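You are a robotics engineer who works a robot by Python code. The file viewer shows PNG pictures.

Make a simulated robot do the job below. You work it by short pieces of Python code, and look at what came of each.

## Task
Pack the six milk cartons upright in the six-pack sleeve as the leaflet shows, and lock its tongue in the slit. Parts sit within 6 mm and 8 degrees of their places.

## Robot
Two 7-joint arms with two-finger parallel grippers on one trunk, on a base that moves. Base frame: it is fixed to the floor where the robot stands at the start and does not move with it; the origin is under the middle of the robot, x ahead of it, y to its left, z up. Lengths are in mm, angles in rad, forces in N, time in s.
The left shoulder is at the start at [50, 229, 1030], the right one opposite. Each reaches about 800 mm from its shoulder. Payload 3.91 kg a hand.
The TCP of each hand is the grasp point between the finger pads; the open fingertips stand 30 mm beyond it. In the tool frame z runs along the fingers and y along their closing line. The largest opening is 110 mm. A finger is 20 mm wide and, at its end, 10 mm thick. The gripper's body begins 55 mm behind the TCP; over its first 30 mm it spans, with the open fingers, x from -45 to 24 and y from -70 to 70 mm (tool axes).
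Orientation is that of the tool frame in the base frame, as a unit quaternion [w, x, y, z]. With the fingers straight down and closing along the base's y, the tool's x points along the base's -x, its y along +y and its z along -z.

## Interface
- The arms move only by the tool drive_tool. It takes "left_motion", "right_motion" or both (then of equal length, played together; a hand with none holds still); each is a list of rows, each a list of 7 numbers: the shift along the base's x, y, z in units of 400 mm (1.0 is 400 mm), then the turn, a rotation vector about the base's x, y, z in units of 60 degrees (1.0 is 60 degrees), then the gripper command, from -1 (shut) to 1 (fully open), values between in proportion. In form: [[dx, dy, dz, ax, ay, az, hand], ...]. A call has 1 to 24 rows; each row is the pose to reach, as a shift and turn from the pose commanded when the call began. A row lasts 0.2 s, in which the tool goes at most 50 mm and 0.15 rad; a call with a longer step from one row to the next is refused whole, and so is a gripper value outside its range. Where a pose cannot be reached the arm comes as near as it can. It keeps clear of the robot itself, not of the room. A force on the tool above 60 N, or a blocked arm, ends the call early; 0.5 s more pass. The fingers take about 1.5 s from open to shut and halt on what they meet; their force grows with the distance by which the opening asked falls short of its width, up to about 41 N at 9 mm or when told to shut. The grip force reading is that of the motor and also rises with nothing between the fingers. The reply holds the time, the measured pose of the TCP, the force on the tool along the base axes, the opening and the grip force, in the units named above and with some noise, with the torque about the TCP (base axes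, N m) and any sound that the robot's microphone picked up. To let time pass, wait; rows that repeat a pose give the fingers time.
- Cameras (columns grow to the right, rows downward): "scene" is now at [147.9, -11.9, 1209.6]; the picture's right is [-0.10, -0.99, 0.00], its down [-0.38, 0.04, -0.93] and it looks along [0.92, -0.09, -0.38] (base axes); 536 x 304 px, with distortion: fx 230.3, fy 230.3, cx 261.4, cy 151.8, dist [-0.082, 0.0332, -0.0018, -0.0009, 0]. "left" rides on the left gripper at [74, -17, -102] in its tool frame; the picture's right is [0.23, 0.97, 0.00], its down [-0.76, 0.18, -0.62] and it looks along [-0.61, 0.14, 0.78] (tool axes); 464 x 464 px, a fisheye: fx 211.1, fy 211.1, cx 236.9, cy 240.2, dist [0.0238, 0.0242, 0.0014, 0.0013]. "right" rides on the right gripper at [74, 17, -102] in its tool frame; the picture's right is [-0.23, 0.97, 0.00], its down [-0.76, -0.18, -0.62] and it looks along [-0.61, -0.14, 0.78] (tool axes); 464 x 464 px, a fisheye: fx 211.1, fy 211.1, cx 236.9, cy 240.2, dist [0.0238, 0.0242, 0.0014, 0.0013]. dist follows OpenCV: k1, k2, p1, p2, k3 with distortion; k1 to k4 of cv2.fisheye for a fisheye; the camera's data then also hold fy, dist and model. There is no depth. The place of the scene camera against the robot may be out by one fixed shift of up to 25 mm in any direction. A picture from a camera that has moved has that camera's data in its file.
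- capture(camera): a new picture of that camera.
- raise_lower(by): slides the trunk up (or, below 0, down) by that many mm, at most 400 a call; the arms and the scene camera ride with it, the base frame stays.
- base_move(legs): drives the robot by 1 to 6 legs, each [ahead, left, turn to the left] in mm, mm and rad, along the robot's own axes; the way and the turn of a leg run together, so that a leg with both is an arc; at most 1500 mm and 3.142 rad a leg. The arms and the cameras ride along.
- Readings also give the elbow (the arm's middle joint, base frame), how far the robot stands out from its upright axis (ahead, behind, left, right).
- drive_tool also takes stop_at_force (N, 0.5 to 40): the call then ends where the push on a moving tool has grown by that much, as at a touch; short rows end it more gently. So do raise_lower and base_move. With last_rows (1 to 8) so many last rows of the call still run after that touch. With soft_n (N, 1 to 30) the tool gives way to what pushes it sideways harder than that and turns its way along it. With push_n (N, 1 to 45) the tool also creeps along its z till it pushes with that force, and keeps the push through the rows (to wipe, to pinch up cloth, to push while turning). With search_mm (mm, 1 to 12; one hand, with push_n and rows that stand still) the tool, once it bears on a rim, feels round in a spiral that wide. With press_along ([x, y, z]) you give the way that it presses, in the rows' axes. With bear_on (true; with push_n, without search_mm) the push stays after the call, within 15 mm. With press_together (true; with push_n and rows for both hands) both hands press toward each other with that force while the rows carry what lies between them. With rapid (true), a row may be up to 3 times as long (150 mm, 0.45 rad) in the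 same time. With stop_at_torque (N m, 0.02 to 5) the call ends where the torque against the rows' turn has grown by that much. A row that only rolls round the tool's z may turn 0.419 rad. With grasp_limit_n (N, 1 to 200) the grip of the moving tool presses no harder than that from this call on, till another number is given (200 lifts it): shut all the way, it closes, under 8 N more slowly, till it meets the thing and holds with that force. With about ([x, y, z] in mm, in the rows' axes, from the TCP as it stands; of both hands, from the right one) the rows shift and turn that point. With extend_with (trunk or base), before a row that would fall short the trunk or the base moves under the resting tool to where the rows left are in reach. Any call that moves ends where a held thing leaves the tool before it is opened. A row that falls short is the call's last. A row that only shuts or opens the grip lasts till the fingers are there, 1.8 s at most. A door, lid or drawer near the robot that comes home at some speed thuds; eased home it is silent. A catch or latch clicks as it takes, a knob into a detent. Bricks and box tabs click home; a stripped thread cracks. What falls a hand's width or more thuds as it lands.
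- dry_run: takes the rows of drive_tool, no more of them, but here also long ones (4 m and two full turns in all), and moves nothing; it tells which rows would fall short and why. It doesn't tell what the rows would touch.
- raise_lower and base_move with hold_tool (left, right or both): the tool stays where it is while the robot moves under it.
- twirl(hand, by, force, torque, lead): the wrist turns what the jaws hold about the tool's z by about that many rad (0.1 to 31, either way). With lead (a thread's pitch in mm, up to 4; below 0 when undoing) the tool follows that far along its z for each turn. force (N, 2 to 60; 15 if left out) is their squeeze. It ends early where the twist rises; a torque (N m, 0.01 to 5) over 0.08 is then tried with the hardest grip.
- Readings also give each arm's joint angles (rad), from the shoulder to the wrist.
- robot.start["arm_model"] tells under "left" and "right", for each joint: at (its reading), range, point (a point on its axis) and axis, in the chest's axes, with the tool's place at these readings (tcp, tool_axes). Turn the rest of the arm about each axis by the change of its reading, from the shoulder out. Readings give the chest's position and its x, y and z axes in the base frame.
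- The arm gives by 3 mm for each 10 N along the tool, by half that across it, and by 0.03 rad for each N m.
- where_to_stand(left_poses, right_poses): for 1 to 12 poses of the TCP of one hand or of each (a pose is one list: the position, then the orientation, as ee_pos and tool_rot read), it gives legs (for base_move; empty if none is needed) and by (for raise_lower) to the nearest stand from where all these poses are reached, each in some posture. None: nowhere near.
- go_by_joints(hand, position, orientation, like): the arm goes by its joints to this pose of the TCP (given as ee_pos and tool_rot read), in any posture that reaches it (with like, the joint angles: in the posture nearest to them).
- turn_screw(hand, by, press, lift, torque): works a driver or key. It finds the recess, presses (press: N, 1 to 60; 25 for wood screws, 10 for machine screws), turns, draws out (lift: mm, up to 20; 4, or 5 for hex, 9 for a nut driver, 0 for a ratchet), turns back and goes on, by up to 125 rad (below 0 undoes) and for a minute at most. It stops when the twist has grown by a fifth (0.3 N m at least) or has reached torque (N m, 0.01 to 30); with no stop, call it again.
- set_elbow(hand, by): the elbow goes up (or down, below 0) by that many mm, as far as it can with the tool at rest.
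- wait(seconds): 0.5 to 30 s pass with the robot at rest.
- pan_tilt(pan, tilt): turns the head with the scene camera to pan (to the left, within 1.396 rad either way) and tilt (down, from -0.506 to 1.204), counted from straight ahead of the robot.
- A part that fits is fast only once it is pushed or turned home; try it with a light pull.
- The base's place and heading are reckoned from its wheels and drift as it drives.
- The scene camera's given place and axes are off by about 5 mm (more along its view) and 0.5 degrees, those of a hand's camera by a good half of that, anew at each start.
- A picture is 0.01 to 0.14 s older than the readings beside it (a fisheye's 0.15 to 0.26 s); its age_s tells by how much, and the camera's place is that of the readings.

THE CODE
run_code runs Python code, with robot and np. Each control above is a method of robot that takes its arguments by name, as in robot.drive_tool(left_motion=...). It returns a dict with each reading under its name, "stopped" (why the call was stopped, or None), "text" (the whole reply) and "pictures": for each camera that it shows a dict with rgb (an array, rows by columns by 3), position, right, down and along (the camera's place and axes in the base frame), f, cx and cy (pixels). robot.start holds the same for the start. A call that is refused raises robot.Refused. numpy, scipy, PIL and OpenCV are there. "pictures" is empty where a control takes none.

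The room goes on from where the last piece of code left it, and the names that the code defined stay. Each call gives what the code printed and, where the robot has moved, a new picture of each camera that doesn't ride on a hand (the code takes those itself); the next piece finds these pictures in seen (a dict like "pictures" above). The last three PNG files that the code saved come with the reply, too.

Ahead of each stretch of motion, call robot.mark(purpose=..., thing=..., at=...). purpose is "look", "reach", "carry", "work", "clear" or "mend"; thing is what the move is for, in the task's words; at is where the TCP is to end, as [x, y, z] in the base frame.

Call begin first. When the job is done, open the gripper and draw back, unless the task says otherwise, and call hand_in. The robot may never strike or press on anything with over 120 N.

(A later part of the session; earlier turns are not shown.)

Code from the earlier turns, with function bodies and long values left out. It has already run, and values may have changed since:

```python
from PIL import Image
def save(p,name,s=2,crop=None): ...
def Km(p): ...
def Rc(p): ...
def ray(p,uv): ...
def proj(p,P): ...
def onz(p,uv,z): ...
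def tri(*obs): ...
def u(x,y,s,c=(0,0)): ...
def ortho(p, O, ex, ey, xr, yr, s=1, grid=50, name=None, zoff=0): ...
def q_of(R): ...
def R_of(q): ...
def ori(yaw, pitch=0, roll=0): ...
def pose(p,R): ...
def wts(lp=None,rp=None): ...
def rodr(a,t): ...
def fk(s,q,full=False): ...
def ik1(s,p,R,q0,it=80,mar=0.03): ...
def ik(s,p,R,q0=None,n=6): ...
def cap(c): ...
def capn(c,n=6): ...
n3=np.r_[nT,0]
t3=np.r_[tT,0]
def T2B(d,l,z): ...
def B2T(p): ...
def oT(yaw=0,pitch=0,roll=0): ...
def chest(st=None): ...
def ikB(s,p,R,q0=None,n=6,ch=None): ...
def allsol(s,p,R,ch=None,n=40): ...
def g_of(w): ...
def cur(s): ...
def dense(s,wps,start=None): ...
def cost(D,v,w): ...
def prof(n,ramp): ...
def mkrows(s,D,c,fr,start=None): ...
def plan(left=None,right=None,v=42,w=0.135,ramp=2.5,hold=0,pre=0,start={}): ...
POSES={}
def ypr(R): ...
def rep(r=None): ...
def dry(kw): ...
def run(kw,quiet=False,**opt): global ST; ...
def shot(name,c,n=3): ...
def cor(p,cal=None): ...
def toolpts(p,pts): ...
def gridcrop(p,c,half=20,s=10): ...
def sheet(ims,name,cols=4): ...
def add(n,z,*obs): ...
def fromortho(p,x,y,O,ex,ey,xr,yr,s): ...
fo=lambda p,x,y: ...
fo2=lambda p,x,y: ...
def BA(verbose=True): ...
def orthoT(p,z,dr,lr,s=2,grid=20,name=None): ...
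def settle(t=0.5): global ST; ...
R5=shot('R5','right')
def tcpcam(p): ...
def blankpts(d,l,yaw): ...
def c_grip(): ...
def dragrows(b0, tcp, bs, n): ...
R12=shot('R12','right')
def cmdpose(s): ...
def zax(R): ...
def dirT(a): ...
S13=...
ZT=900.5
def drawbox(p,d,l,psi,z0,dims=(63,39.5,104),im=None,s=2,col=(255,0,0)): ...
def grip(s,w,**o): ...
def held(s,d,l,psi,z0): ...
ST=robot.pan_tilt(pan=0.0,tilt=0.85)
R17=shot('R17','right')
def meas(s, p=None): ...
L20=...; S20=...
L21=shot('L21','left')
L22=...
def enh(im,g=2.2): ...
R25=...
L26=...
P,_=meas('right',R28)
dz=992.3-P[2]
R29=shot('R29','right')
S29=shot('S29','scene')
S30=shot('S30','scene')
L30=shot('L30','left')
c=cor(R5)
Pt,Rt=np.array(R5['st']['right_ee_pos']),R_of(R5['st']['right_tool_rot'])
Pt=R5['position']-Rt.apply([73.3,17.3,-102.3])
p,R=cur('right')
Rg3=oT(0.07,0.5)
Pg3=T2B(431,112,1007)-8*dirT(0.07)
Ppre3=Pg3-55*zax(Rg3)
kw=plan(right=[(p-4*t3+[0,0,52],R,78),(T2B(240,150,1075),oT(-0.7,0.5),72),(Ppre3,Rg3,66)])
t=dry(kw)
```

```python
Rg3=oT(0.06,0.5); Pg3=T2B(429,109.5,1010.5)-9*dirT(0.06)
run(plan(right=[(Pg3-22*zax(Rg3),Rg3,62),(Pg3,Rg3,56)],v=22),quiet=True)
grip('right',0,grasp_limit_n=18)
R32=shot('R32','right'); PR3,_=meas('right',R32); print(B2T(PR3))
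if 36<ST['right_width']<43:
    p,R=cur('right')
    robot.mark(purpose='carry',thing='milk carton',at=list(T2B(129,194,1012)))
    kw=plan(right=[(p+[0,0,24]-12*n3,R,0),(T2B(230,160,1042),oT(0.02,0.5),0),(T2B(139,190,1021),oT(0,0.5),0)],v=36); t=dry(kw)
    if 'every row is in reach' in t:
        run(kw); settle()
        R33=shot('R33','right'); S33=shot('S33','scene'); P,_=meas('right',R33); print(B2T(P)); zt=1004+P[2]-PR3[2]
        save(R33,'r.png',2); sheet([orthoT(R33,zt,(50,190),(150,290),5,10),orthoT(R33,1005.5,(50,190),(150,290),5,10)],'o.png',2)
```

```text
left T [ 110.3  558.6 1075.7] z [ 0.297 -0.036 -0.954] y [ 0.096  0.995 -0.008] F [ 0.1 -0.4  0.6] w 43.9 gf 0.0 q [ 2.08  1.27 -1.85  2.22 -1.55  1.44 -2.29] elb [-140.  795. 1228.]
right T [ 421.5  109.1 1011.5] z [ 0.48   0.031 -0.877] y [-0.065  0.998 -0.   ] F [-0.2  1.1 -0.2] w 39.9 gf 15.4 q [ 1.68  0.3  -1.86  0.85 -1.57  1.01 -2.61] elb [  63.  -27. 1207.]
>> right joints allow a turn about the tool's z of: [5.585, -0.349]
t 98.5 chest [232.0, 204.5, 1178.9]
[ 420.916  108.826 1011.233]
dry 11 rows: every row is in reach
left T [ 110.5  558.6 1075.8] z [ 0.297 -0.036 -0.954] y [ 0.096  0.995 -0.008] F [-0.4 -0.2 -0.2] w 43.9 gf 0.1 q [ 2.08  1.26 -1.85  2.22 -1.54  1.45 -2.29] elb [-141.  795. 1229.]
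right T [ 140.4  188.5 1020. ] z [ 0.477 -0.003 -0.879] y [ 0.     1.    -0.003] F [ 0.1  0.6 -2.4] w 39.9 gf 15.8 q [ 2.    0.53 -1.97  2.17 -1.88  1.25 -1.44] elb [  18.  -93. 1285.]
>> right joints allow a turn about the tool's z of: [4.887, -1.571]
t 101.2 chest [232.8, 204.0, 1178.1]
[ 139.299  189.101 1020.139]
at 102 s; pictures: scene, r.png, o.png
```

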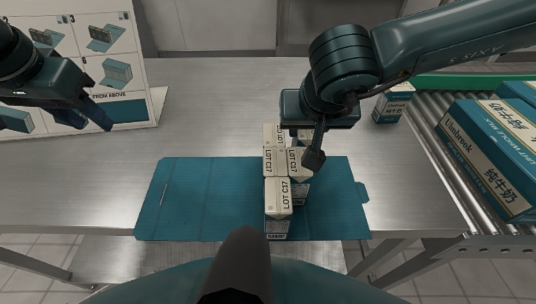

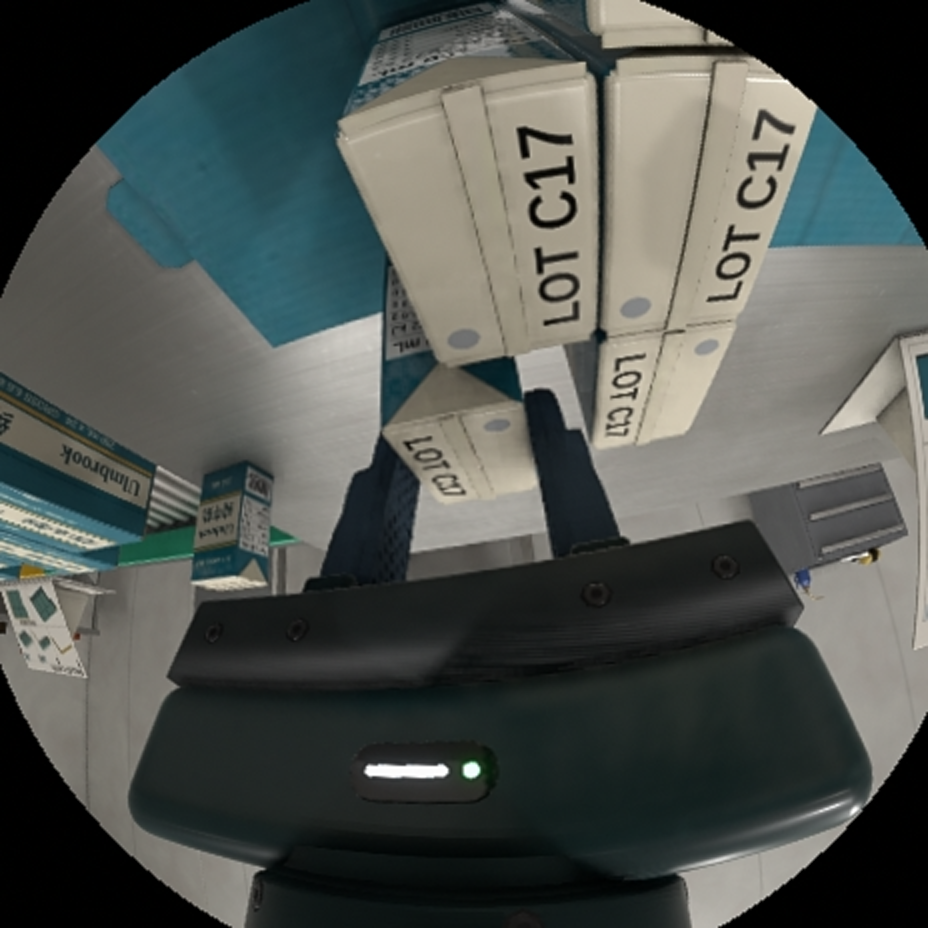

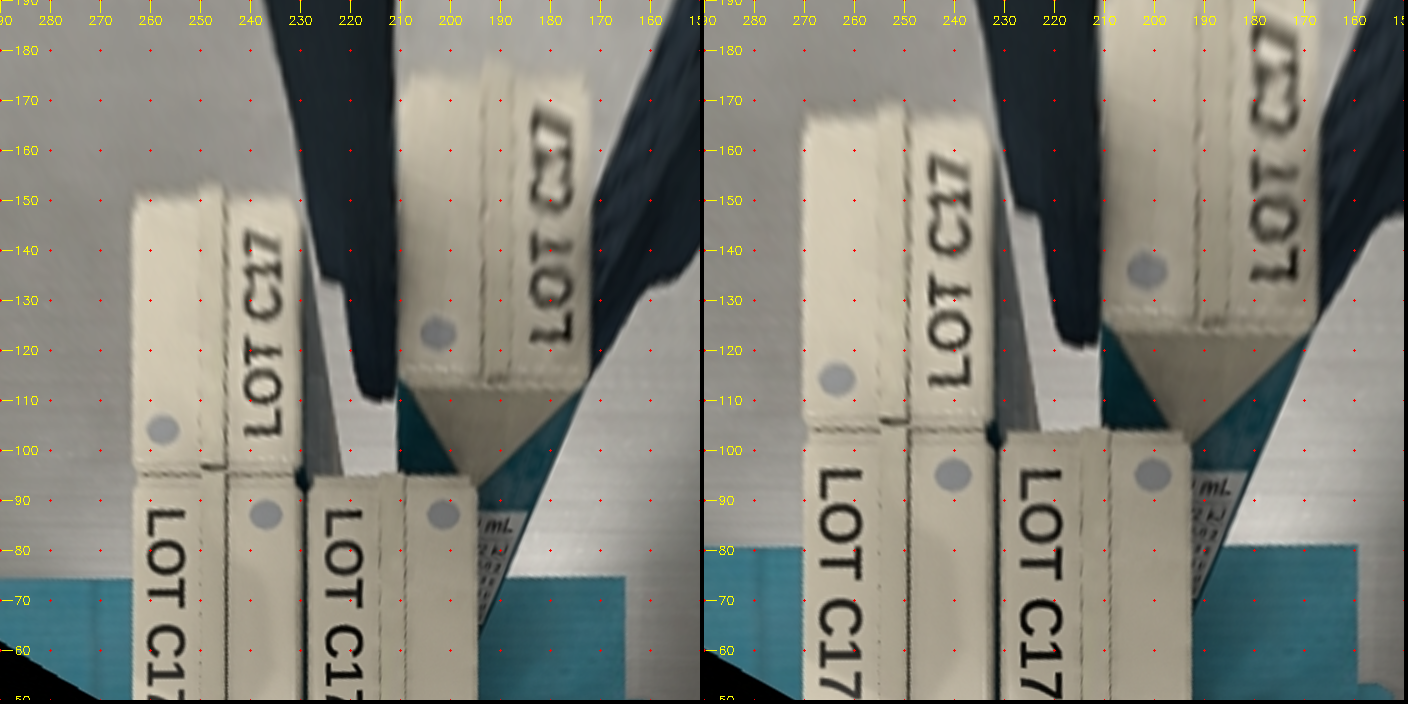

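```python
p,R=cur('right'); dz=PR3[2]+1.3-P[2]
run(plan(right=[(p-5.2*n3+4.5*t3+[0,0,dz+3],R,0),(p-7.3*n3+5*t3+[0,0,dz],R,0)],v=4.5,hold=2))
R34=shot('R34','right'); orthoT(R34,1005.5,(50,190),(150,290),5,10,'o.png')
```

```text
left T [ 110.6  558.7 1075.6] z [ 0.297 -0.036 -0.954] y [ 0.096  0.995 -0.008] F [-0.1  0.4 -0.8] w 43.9 gf 0.0 q [ 2.08  1.26 -1.85  2.22 -1.54  1.45 -2.29] elb [-141.  797. 1225.]
right T [ 131.6  193.8 1013.7] z [ 0.477 -0.003 -0.879] y [ 0.     1.    -0.003] F [-0.1 -0.  -2.6] w 39.9 gf 15.5 q [ 1.98  0.51 -1.98  2.18 -1.9   1.26 -1.4 ] elb [  19.  -89. 1280.]
>> right joints allow a turn about the tool's z of: [4.887, -1.745]
t 103.1 chest [232.8, 204.0, 1178.2]
at 103 s; pictures: scene, o.png
```

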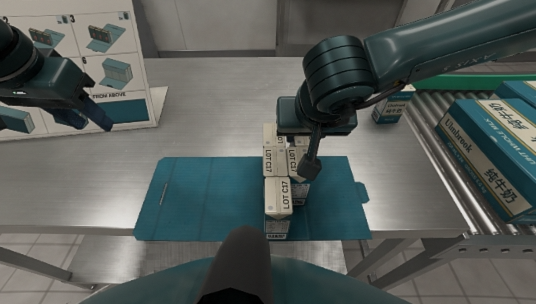

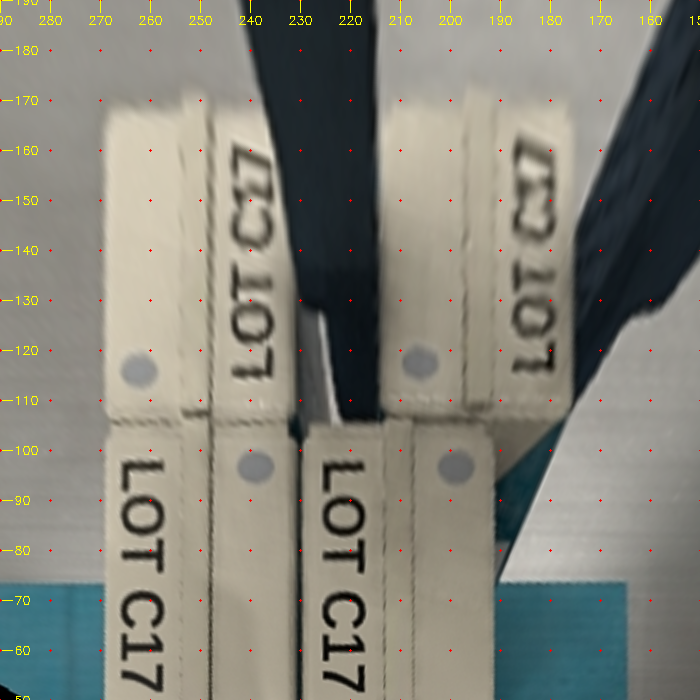

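```python
p,R=cur('right')
robot.mark(purpose='clear',thing='milk carton',at=list(p+[0,0,45]))
run(dict(right_motion=[[0,0,-1.1/400,0,0,0,-1.],[0,0,-1.1/400,0,0,0,g_of(45.5)]]),quiet=True); print(ST['right_width'],ST['right_contact_force'])
p,R=cur('right')
Rg1=oT(0.085-1.571,0); Pg1=T2B(303.5,-56,1012)
robot.mark(purpose='reach',thing='milk carton',at=list(Pg1))
kw=plan(right=[(p+[0,0,18],R,45.5),(p+[0,0,48],R,45.5),(T2B(240,50,1085),oT(-0.9,0.18),62),(Pg1+[0,0,55],Rg1,66)]); t=dry(kw)
for a in POSES['right'][:6]: print(B2T(a[0]).round())
if 'every row is in reach' in t:
    run(kw); settle()
    R35=shot('R35','right'); S35=shot('S35','scene')
    sheet([drawbox(R35,303.5,-56,0.085+np.pi/2,ZT,dims=(63,40,103.5),s=1.6),orthoT(R35,1003.5,(250,360),(-110,0),6,10)],'r.png',2); orthoT(S35,1005.5,(-40,190),(160,300),4,10,'o.png')
```

```text
45.9 [-0.8, -0.6, 0.2]
dry 15 rows: every row is in reach
[ 132.  194. 1026.]
[ 132.  194. 1056.]
[ 145.  178. 1073.]
[ 160.  159. 1078.]
[ 174.  140. 1080.]
[ 189.  121. 1082.]
left T [ 110.4  558.8 1075.7] z [ 0.297 -0.036 -0.954] y [ 0.096  0.995 -0.008] F [ 0.7 -0.1 -0.4] w 43.9 gf 0.1 q [ 2.08  1.27 -1.85  2.22 -1.55  1.44 -2.29] elb [-140.  797. 1228.]
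right T [ 302.3  -55.  1066.6] z [-0.003 -0.001 -1.   ] y [ 0.997  0.081 -0.003] F [-0.1  0.6 -0.1] w 65.1 gf 0.0 q [ 1.88  0.64 -1.95  0.98 -1.26  1.57 -1.37] elb [  10. -122. 1252.]
>> right joints allow a turn about the tool's z of: [4.363, -1.571]
t 107.3 chest [232.7, 203.7, 1179.8]
at 108 s; pictures: scene, r.png, o.png
```

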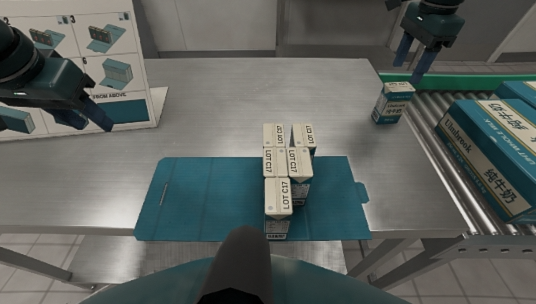

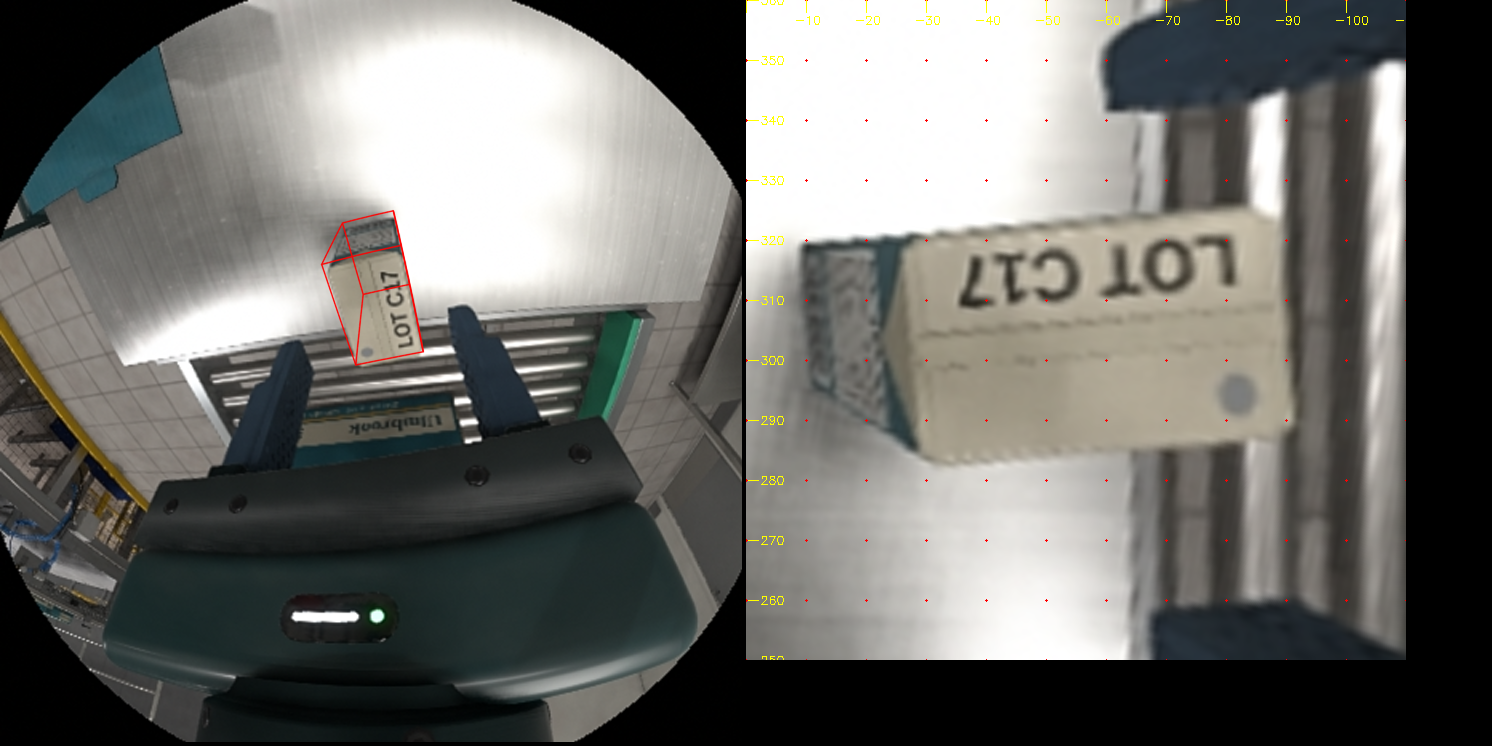

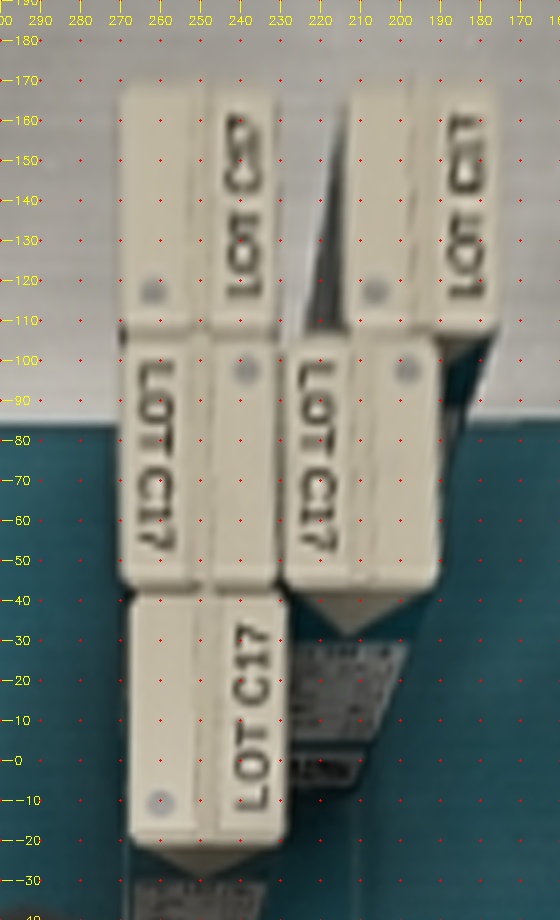

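```python
Rg1=oT(0.08-1.571,0); Pg1=T2B(304,-60,1012)
run(plan(right=[(Pg1+[0,0,25],Rg1,62),(Pg1,Rg1,56)],v=22),quiet=True)
grip('right',0,grasp_limit_n=18)
R36=shot('R36','right'); PR1,_=meas('right',R36); print(B2T(PR1))
if 36<ST['right_width']<43:
    p,R=cur('right')
    robot.mark(purpose='carry',thing='milk carton',at=list(T2B(10.5,193,1013.5)))
    kw=plan(right=[(p+[0,0,24]-10*n3+5*t3,oT(-1.45),0),(T2B(110,40,1045),oT(-0.65),0),(T2B(8,130,1032),oT(-0.1),0),(T2B(2,187,1021),oT(0),0)],v=38); t=dry(kw)
    if 'every row is in reach' in t:
        run(kw); settle()
        R37=shot('R37','right'); S37=shot('S37','scene'); P,_=meas('right',R37); print(B2T(P)); zt=1004+P[2]-PR1[2]
        save(R37,'r.png',2); sheet([orthoT(R37,zt,(-50,80),(150,290),5,10),orthoT(R37,1005.5,(-50,80),(150,290),5,10)],'o.png',2)
```

```text
left T [ 110.4  558.6 1075.7] z [ 0.297 -0.036 -0.954] y [ 0.096  0.995 -0.008] F [-0.6 -0.1  0.1] w 43.9 gf 0.1 q [ 2.08  1.27 -1.85  2.22 -1.55  1.44 -2.29] elb [-140.  797. 1228.]
right T [ 303.9  -59.8 1010.8] z [ 0.003  0.001 -1.   ] y [0.997 0.075 0.003] F [-0.2 -0.3 -0.4] w 39.8 gf 16.2 q [ 1.79  0.66 -1.95  1.01 -1.29  1.46 -1.35] elb [  10. -129. 1227.]
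>> right joints allow a turn about the tool's z of: [4.363, -1.571]
t 110.4 chest [232.6, 203.7, 1179.8]
[ 304.102  -59.53  1010.81 ]
dry 15 rows: every row is in reach
left T [ 110.5  558.6 1075.5] z [ 0.297 -0.036 -0.954] y [ 0.096  0.995 -0.008] F [ 0.2  0.8 -0.8] w 43.9 gf 0.1 q [ 2.08  1.27 -1.85  2.22 -1.55  1.44 -2.29] elb [-138.  793. 1230.]
right T [   1.2  187.1 1022.6] z [ 0.  0. -1.] y [-0.007  1.     0.   ] F [-0.2  0.7 -2.7] w 39.8 gf 15.7 q [ 1.97  0.58 -1.82  2.32 -1.34  1.33 -1.48] elb [  12. -105. 1280.]
>> right joints allow a turn about the tool's z of: [5.236, -1.571]
t 113.9 chest [232.3, 202.6, 1180.2]
[   1.43  186.96 1022.35]
at 114 s; pictures: scene, r.png, o.png
```

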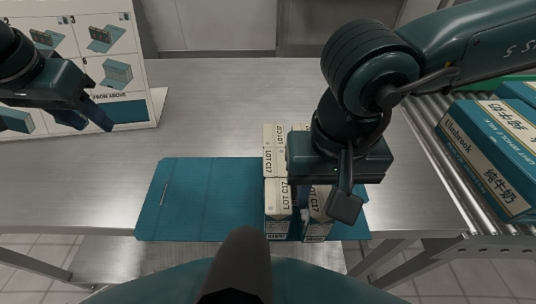

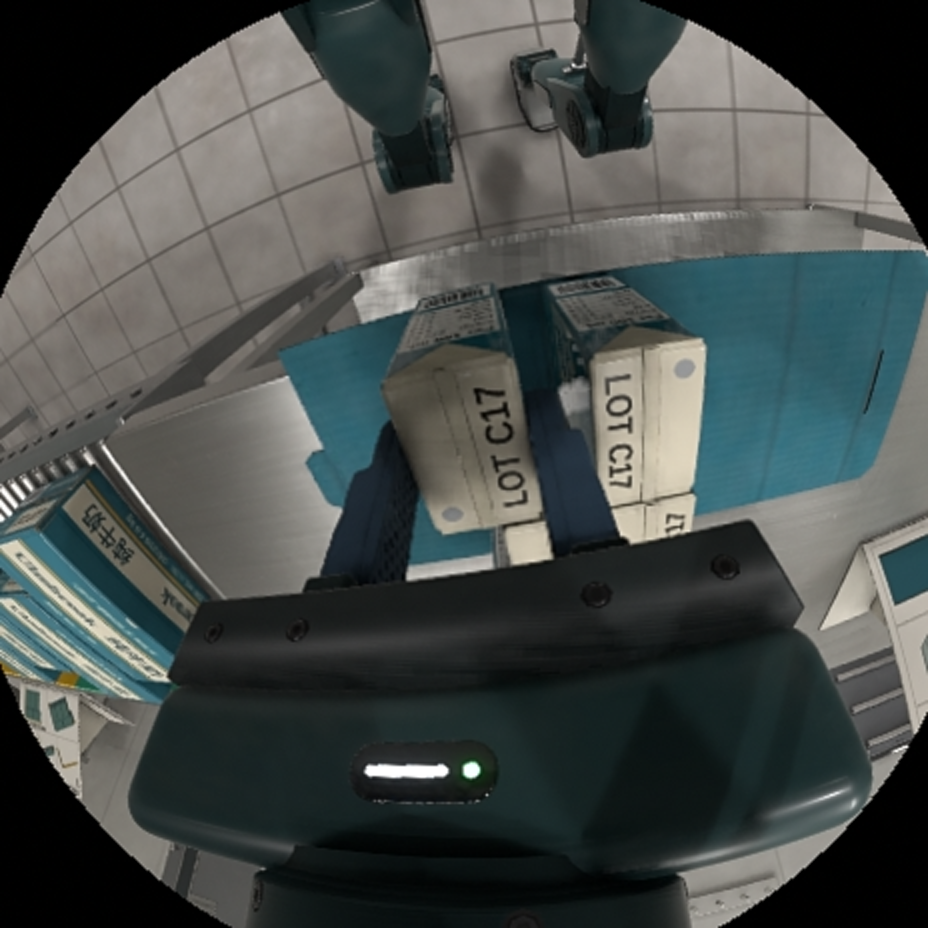

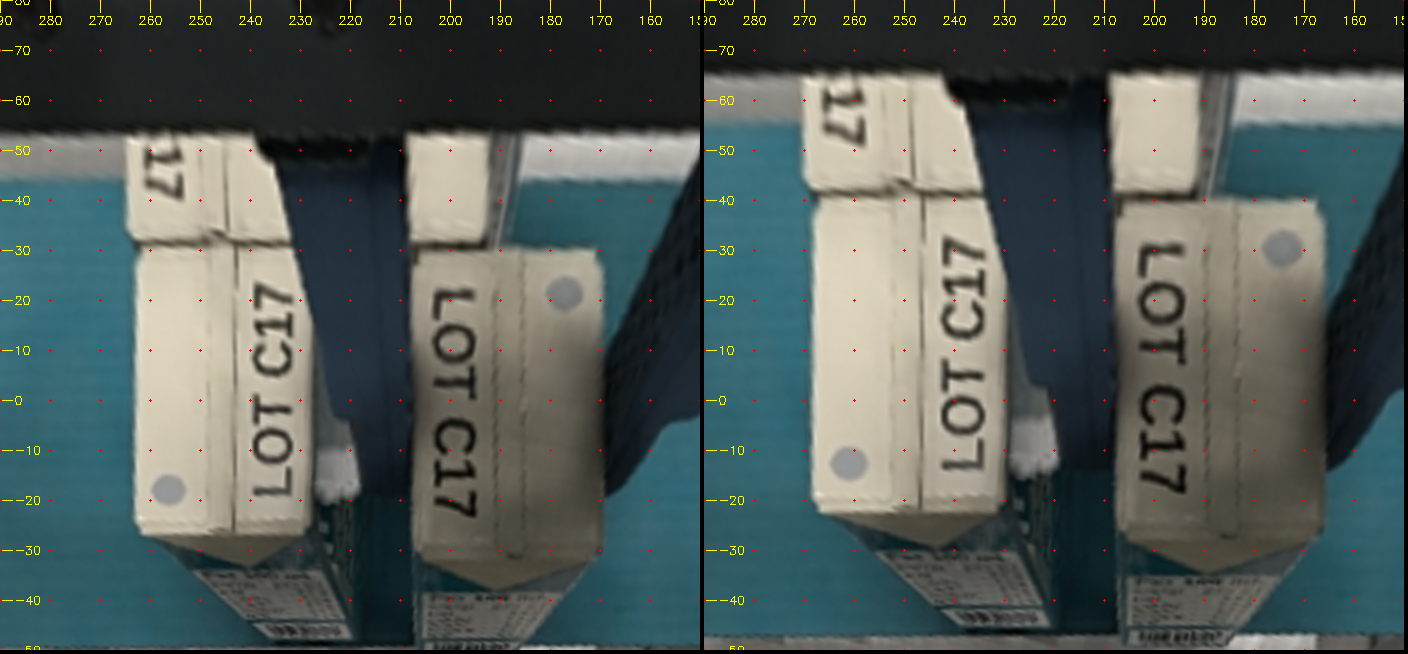

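```python
p,R=cur('right'); dz=PR1[2]+1.0-P[2]
run(plan(right=[(p+8*n3+5*t3+[0,0,dz+3.5],oT(0),0),(p+10.6*n3+5.5*t3+[0,0,dz],oT(0),0)],v=5,hold=2))
R38=shot('R38','right'); orthoT(R38,1005.5,(-50,80),(150,290),5,10,'o.png')
```

```text
left T [ 109.9  558.5 1075.9] z [ 0.297 -0.036 -0.954] y [ 0.096  0.995 -0.008] F [ 0.8  0.7 -0.2] w 43.9 gf 0.1 q [ 2.08  1.27 -1.85  2.22 -1.55  1.44 -2.29] elb [-138.  793. 1230.]
right T [  10.7  190.  1013.5] z [-0.004 -0.001 -1.   ] y [ 0.003  1.    -0.001] F [-2.4 -1.1  5.7] w 39.8 gf 16.1 q [ 1.94  0.56 -1.84  2.28 -1.37  1.32 -1.48] elb [  16.  -99. 1272.]
>> right joints allow a turn about the tool's z of: [5.061, -1.571]
t 116.0 chest [231.5, 204.1, 1179.5]
at 116 s; pictures: scene, o.png
```

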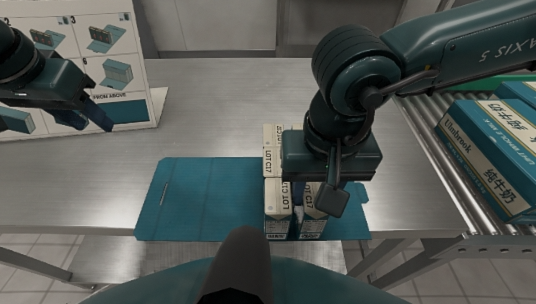

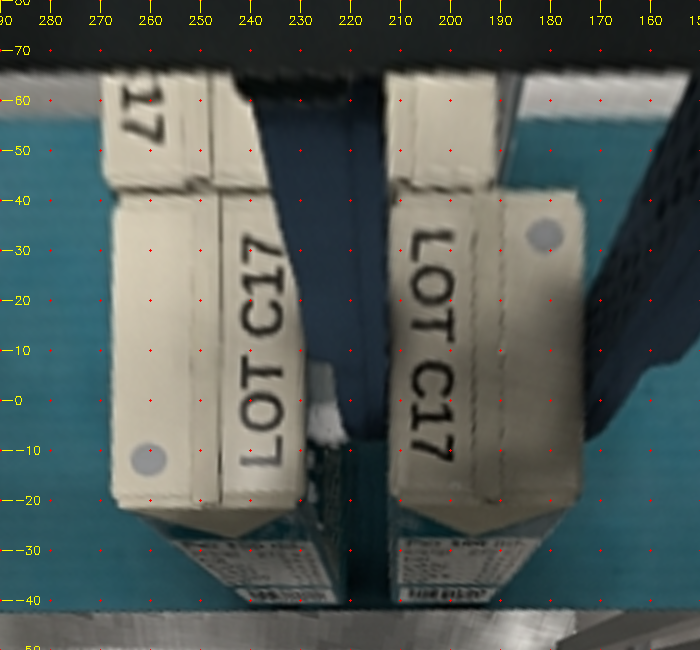

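```python
robot.mark(purpose='clear',thing='milk carton',at=list(cur('right')[0]+[0,0,45]))
run(dict(right_motion=[[0,0,1.8/400,0,0,0,-1.],[0,0,1.8/400,0,0,0,g_of(45.5)]]),quiet=True); print(ST['right_width'],ST['right_contact_force'])
p,R=cur('right'); Rp=oT(-1.571,-0.7)
robot.mark(purpose='reach',thing='milk cartons',at=list(T2B(74,135,940.5)))
kw=plan(right=[(p+[0,0,18],R,45.5),(p+[0,0,44],R,45.5),(T2B(45,115,1055),oT(-0.7,-0.25),80),(T2B(72,105,985),oT(-1.48,-0.65),110),(T2B(74,132,941),Rp,110)]); t=dry(kw)
for a in POSES['right']: print(B2T(a[0]).round(),end=' ')
if 'every row is in reach' in t:
    run(kw); settle()
    R39=shot('R39','right'); S39=shot('S39','scene'); P,_=meas('right',R39); print(B2T(P))
    save(R39,'r.png',2); sheet([orthoT(S39,1005.5,(-40,190),(130,300),3.5,10),orthoT(R39,902,(-40,190),(130,300),3.5,10)],'o.png',2)
```

```text
45.7 [0.9, 0.2, 1.3]
dry 17 rows: every row is in reach
[  12.  193. 1025.] [  12.  193. 1054.] [  17.  178. 1056.] [  23.  162. 1056.] [  29.  147. 1056.] [  34.  133. 1056.] [  40.  122. 1055.] [  45.  115. 1055.] [  50.  112. 1052.] [  55.  110. 1047.] [  59.  108. 1039.] [  63.  107. 1029.] [  66.  106. 1017.] [  70.  105. 1001.] [ 73. 109. 975.] [ 74. 125. 952.] [ 74. 132. 941.] left T [ 110.4  558.6 1075.7] z [ 0.297 -0.036 -0.954] y [ 0.096  0.995 -0.008] F [-0.7 -0.4  0.4] w 43.9 gf 0.0 q [ 2.09  1.26 -1.85  2.22 -1.54  1.45 -2.29] elb [-140.  797. 1227.]
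right T [ 73.3 131.5 942.5] z [-0.001  0.642 -0.767] y [ 1.    -0.002 -0.003] F [-0.5  0.7  0.3] w 110.0 gf 0.1 q [ 1.7   1.12 -2.04  2.14 -1.18  0.69 -0.86] elb [ -90. -228. 1190.]
>> right joints allow a turn about the tool's z of: [4.189, -2.094]
t 120.7 chest [231.9, 203.2, 1177.5]
[ 73.86  131.325 943.33 ]
at 121 s; pictures: scene, r.png, o.png
```

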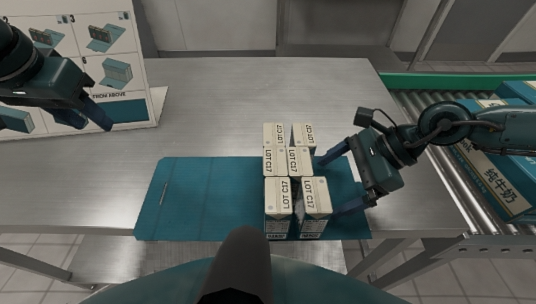

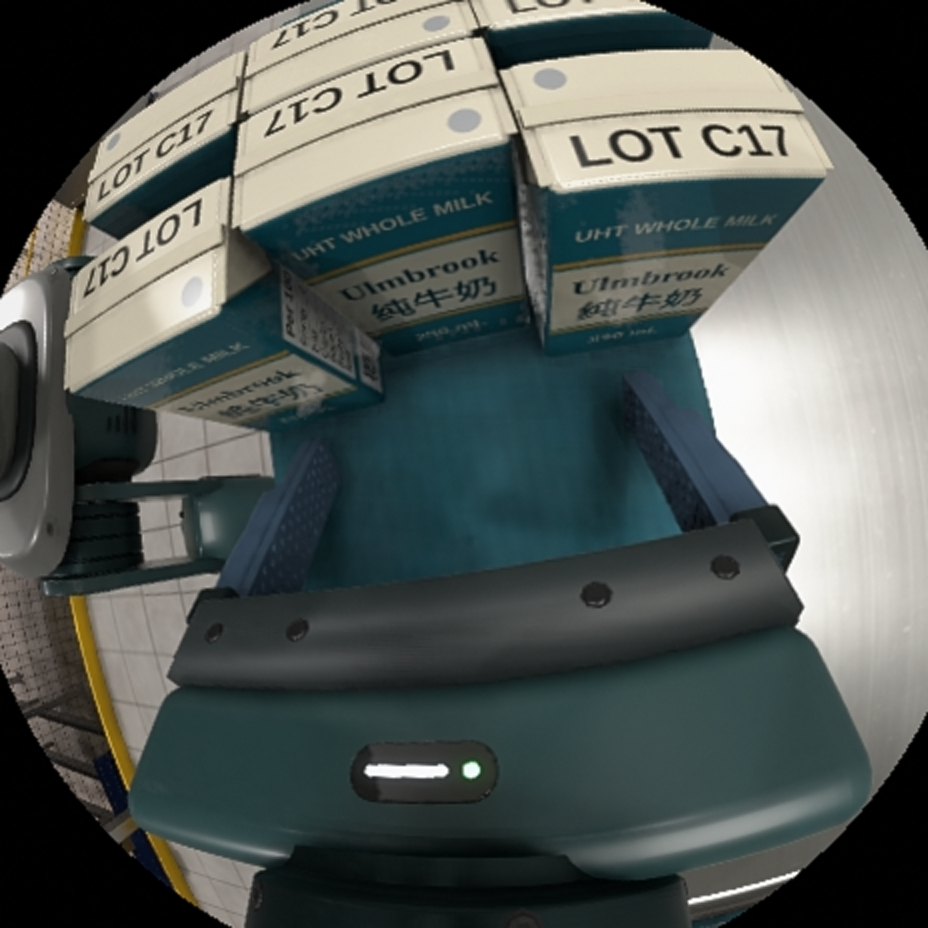

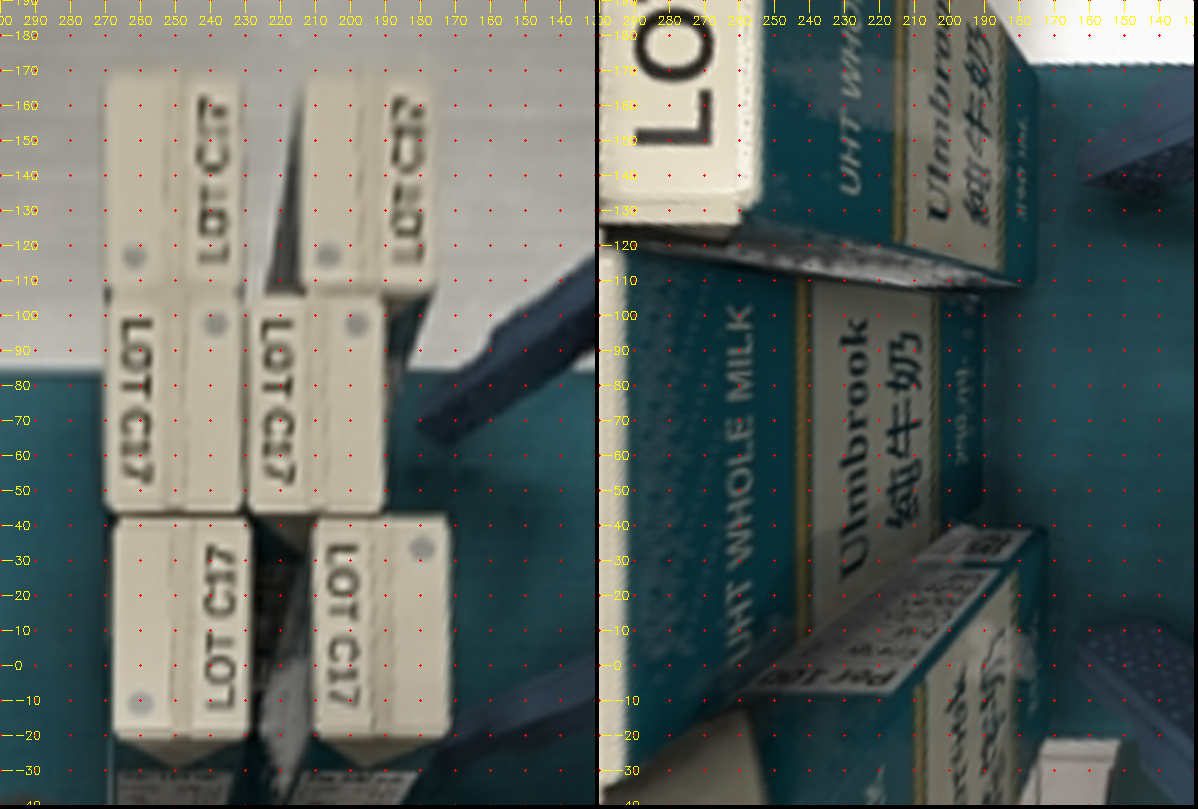

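```python
p,R=cur('right')
robot.mark(purpose='work',thing='milk cartons',at=list(T2B(74,161.5,940.5)))
run(plan(right=[(p+10*t3+[0,0,-2.5],R,110),(p+30*t3+[0,0,-2.5],R,110)],v=4,hold=2))
R40=shot('R40','right'); S40=shot('S40','scene'); P,_=meas('right',R40); print(B2T(P))
sheet([orthoT(S40,1005.5,(-40,190),(130,300),3.5,10),orthoT(R40,1005.5,(-40,190),(130,300),3.5,10),enh(orthoT(R40,902,(-40,190),(130,220),3.5,10))],'o.png',3)
```

```text
left T [ 110.4  558.4 1075.8] z [ 0.295 -0.032 -0.955] y [ 0.096  0.995 -0.004] F [-0.1  0.1  0.4] w 43.9 gf 0.2 q [ 2.09  1.26 -1.85  2.22 -1.54  1.45 -2.29] elb [-139.  796. 1227.]
right T [ 75.  160.6 939.4] z [ 0.001  0.641 -0.768] y [ 1.    -0.004 -0.002] F [ 0.2 -3.6 -0.1] w 110.0 gf 0.1 q [ 1.69  1.02 -2.04  2.14 -1.24  0.64 -0.74] elb [ -63. -206. 1190.]
>> right joints allow a turn about the tool's z of: [4.189, -2.269]
t 123.7 chest [231.8, 202.9, 1177.4]
[ 74.331 160.739 939.962]
at 124 s; pictures: scene, o.png
```

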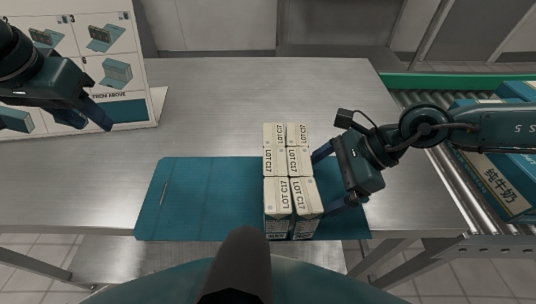

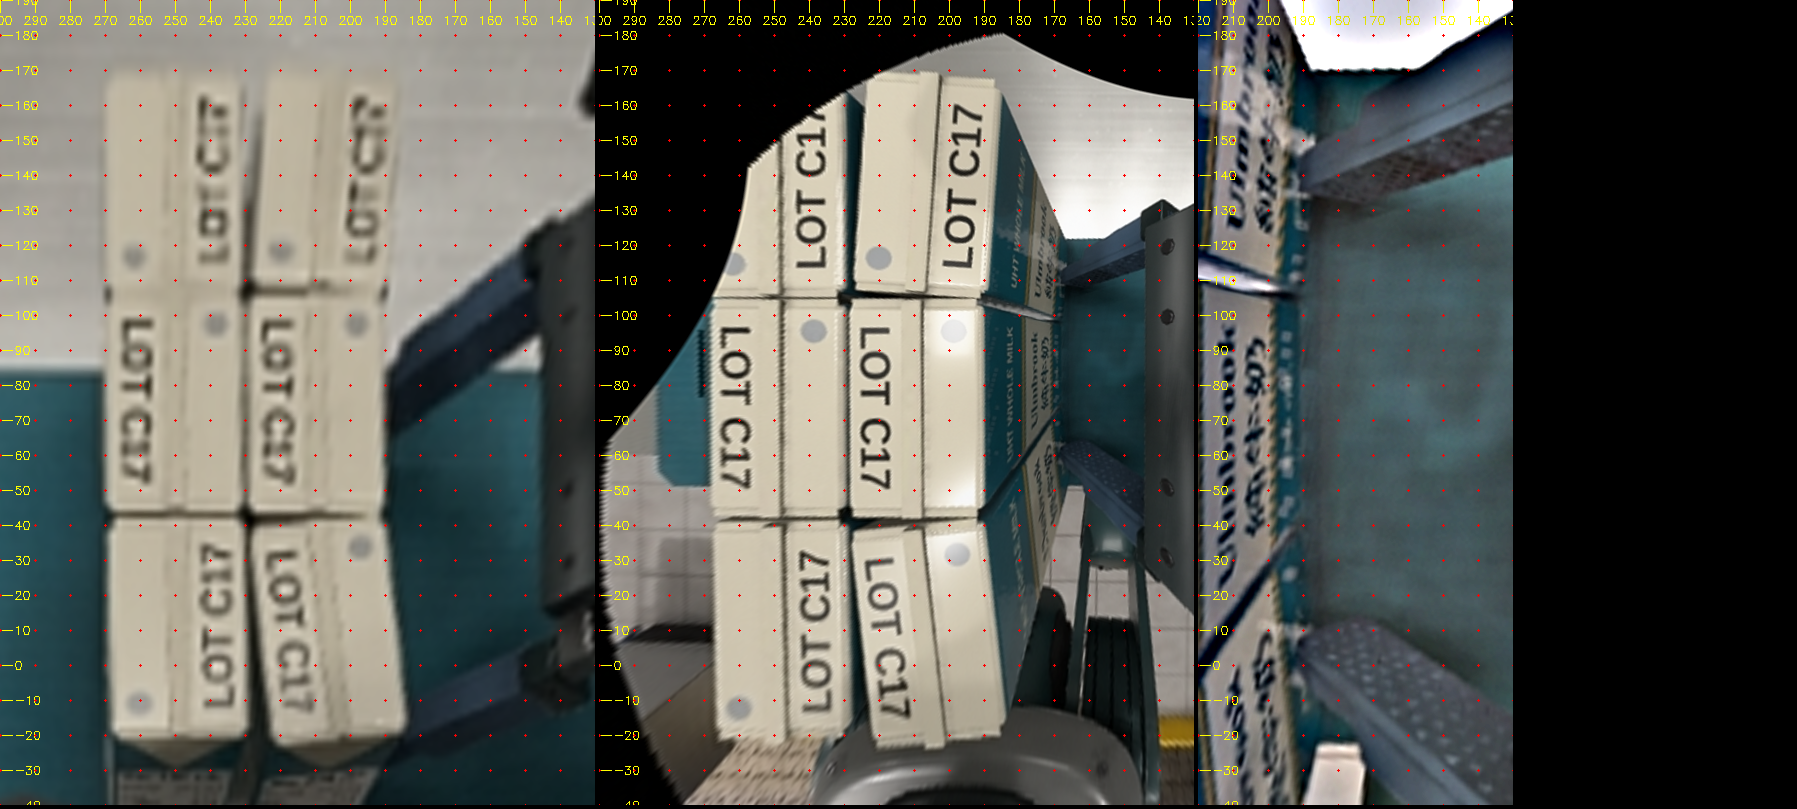

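```python
run(dict(right_motion=[[*(k*t3/400),0,0,0,1.] for k in (1.0,2.0,2.9,2.9,2.9)]))
R41=shot('R41','right'); S41=shot('S41','scene'); P,_=meas('right',R41); print(B2T(P))
sheet([orthoT(S41,1005.5,(-40,190),(130,300),3.5,10),orthoT(R41,1005.5,(-40,190),(130,300),3.5,10),enh(orthoT(S41,902,(-40,190),(150,300),3.5,10))],'o.png',3)
```

```text
left T [ 110.4  558.3 1075.8] z [ 0.295 -0.032 -0.955] y [ 0.096  0.995 -0.004] F [-0.5  0.5  0.8] w 43.9 gf 0.1 q [ 2.09  1.26 -1.85  2.22 -1.54  1.45 -2.29] elb [-139.  796. 1227.]
right T [ 75.5 162.2 939.3] z [-0.002  0.641 -0.768] y [ 1.    -0.    -0.003] F [ 0.6 -4.2  0.5] w 110.0 gf 0.2 q [ 1.69  1.01 -2.04  2.14 -1.25  0.63 -0.73] elb [ -62. -208. 1193.]
>> right joints allow a turn about the tool's z of: [4.189, -2.269]
t 124.8 chest [231.8, 202.9, 1177.4]
[ 74.916 162.922 939.575]
at 125 s; pictures: scene, o.png
```

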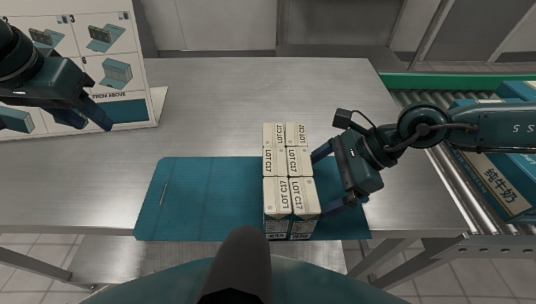

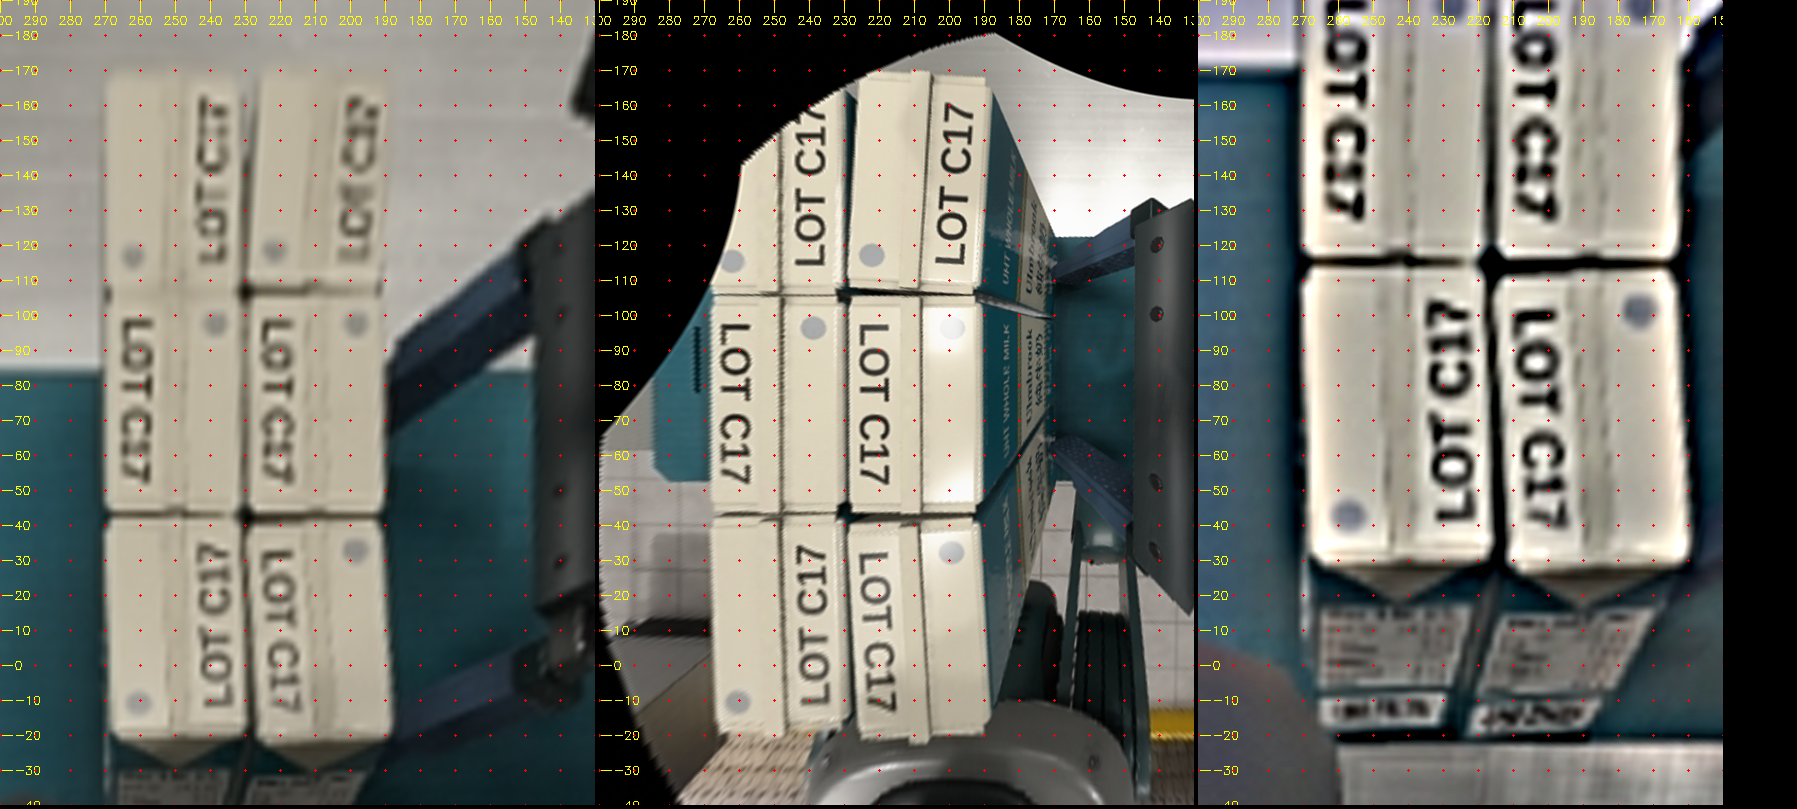

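```python
def profile(p,z,dr,lr,s=4):
    im=orthoT(p,z,dr,lr,s,0).astype(float).mean((0,2)); ls=np.arange(lr[1],lr[0],-1/s); return ls,im
from scipy.ndimage import gaussian_filter1d as gf
def dips(p,dr,lr,th=0.8):
    ls,v=profile(p,902,dr,lr); e=gf(v,3)-gf(v,24); g=np.abs(np.gradient(gf(v,3)))
    lo=[(round(ls[i],1),round(e[i],1)) for i in range(1,len(e)-1) if e[i]<e[i-1] and e[i]<e[i+1] and e[i]<-th]
    ed=[round(ls[i],1) for i in range(1,len(g)-1) if g[i]>g[i-1] and g[i]>g[i+1] and g[i]>1.5]
    print(' dips',lo,'edges',ed)
for nm,p,dr,lr in (('S13',S13,(-10,35),(40,530)),('S13',S13,(60,90),(40,530)),('S20',S20,(115,160),(40,530)),('S20',S20,(60,90),(40,220)),('L20',L20,(115,160),(230,530)),('L20',L20,(60,90),(290,530)),('L21',L21,(60,90),(360,530)),('L22',L22,(-15,35),(50,215)),('L26',L26,(60,90),(45,215)),('L26',L26,(60,90),(320,530)),('R12',R12,(55,90),(360,530)),('R7',R17,(115,160),(50,320))):
    print(nm,dr); dips(p,dr,lr)
```

```text
S13 (-10, 35)
 dips [(np.float64(508.0), np.float64(-15.3)), (np.float64(469.8), np.float64(-3.6)), (np.float64(385.5), np.float64(-3.2)), (np.float64(272.8), np.float64(-4.9)), (np.float64(263.2), np.float64(-1.1)), (np.float64(236.0), np.float64(-4.4)), (np.float64(224.2), np.float64(-2.6)), (np.float64(201.0), np.float64(-1.2)), (np.float64(196.5), np.float64(-2.4)), (np.float64(186.2), np.float64(-6.8)), (np.float64(79.8), np.float64(-9.3))] edges [np.float64(510.2), np.float64(77.5)]
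S13 (60, 90)
 dips [(np.float64(508.2), np.float64(-13.8)), (np.float64(498.5), np.float64(-1.9)), (np.float64(492.2), np.float64(-1.2)), (np.float64(479.2), np.float64(-9.2)), (np.float64(470.8), np.float64(-14.6)), (np.float64(404.8), np.float64(-0.8)), (np.float64(386.2), np.float64(-3.0)), (np.float64(331.2), np.float64(-0.8)), (np.float64(273.2), np.float64(-5.4)), (np.float64(263.8), np.float64(-1.2)), (np.float64(236.8), np.float64(-4.0)), (np.float64(224.5), np.float64(-3.1)), (np.float64(212.2), np.float64(-0.9)), (np.float64(205.8), np.float64(-1.0)), (np.float64(197.2), np.float64(-1.2)), (np.float64(187.0), np.float64(-7.3)), (np.float64(111.0), np.float64(-1.1)), (np.float64(78.0), np.float64(-4.0)), (np.float64(62.0), np.float64(-16.4))] edges [np.float64(510.8), np.float64(477.0), np.float64(473.2), np.float64(234.2), np.float64(59.8)]
S20 (115, 160)
 dips [(np.float64(506.0), np.float64(-20.2)), (np.float64(468.8), np.float64(-4.0)), (np.float64(384.5), np.float64(-4.0)), (np.float64(272.2), np.float64(-38.2)), (np.float64(261.5), np.float64(-4.4)), (np.float64(254.0), np.float64(-23.6)), (np.float64(245.5), np.float64(-1.5)), (np.float64(239.8), np.float64(-5.2)), (np.float64(214.5), np.float64(-32.2)), (np.float64(196.2), np.float64(-2.2)), (np.float64(185.8), np.float64(-7.3)), (np.float64(80.0), np.float64(-24.9)), (np.float64(61.8), np.float64(-2.4)), (np.float64(52.2), np.float64(-1.7))] edges [np.float64(508.5), np.float64(269.8), np.float64(264.0), np.float64(255.5), np.float64(252.2), np.float64(217.2), np.float64(77.5)]
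S20 (60, 90)
 dips [(np.float64(217.8), np.float64(-1.9)), (np.float64(195.8), np.float64(-1.0)), (np.float64(185.8), np.float64(-6.3)), (np.float64(109.8), np.float64(-1.1)), (np.float64(77.0), np.float64(-4.1)), (np.float64(61.0), np.float64(-26.1))] edges [np.float64(58.8)]
L20 (115, 160)
 dips [(np.float64(520.0), np.float64(-56.2)), (np.float64(506.0), np.float64(-12.2)), (np.float64(468.2), np.float64(-4.7)), (np.float64(384.0), np.float64(-5.2)), (np.float64(270.2), np.float64(-7.3)), (np.float64(261.0), np.float64(-1.7)), (np.float64(234.2), np.float64(-3.0))] edges [np.float64(521.8), np.float64(507.5), np.float64(267.5)]
L20 (60, 90)
 dips [(np.float64(506.0), np.float64(-60.8)), (np.float64(477.2), np.float64(-32.5)), (np.float64(468.8), np.float64(-39.1)), (np.float64(383.2), np.float64(-4.2)), (np.float64(364.0), np.float64(-1.0)), (np.float64(345.5), np.float64(-1.0))] edges [np.float64(507.8), np.float64(474.8), np.float64(471.0)]
L21 (60, 90)
 dips [(np.float64(507.0), np.float64(-64.5)), (np.float64(477.5), np.float64(-31.7)), (np.float64(470.5), np.float64(-38.2)), (np.float64(385.0), np.float64(-4.1))] edges [np.float64(508.5), np.float64(475.5), np.float64(472.2)]
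L22 (-15, 35)
 dips [(np.float64(193.8), np.float64(-1.9)), (np.float64(184.0), np.float64(-5.6)), (np.float64(122.0), np.float64(-0.8)), (np.float64(77.0), np.float64(-4.5))] edges [np.float64(191.0)]
L26 (60, 90)
 dips [(np.float64(199.8), np.float64(-1.2)), (np.float64(195.2), np.float64(-1.8)), (np.float64(185.0), np.float64(-5.5)), (np.float64(164.5), np.float64(-1.3)), (np.float64(110.0), np.float64(-1.1)), (np.float64(99.0), np.float64(-2.1)), (np.float64(77.2), np.float64(-4.2)), (np.float64(59.5), np.float64(-1.8))] edges []
L26 (60, 90)
 dips [(np.float64(527.8), np.float64(-1.4)), (np.float64(517.0), np.float64(-1.5)), (np.float64(503.0), np.float64(-13.8)), (np.float64(471.0), np.float64(-44.6)), (np.float64(382.0), np.float64(-4.4)), (np.float64(326.0), np.float64(-2.6))] edges [np.float64(505.2), np.float64(472.5), np.float64(469.5)]
R12 (55, 90)
 dips [(np.float64(524.5), np.float64(-5.1)), (np.float64(509.0), np.float64(-21.1)), (np.float64(479.2), np.float64(-28.0)), (np.float64(472.2), np.float64(-29.1)), (np.float64(448.5), np.float64(-1.2)), (np.float64(410.8), np.float64(-1.1)), (np.float64(404.8), np.float64(-1.5)), (np.float64(388.2), np.float64(-2.3))] edges [np.float64(515.8), np.float64(510.8), np.float64(477.5), np.float64(474.2)]
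R7 (115, 160)
 dips [(np.float64(292.0), np.float64(-1.4)), (np.float64(270.0), np.float64(-6.4)), (np.float64(261.5), np.float64(-1.3)), (np.float64(258.8), np.float64(-1.1)), (np.float64(233.2), np.float64(-4.6)), (np.float64(222.0), np.float64(-3.4)), (np.float64(194.5), np.float64(-2.1)), (np.float64(184.5), np.float64(-8.1)), (np.float64(107.0), np.float64(-1.0)), (np.float64(73.5), np.float64(-5.0))] edges [np.float64(266.5), np.float64(263.8), np.float64(231.0), np.float64(188.5)]
at 125 s; pictures: none, as the robot has not moved
```

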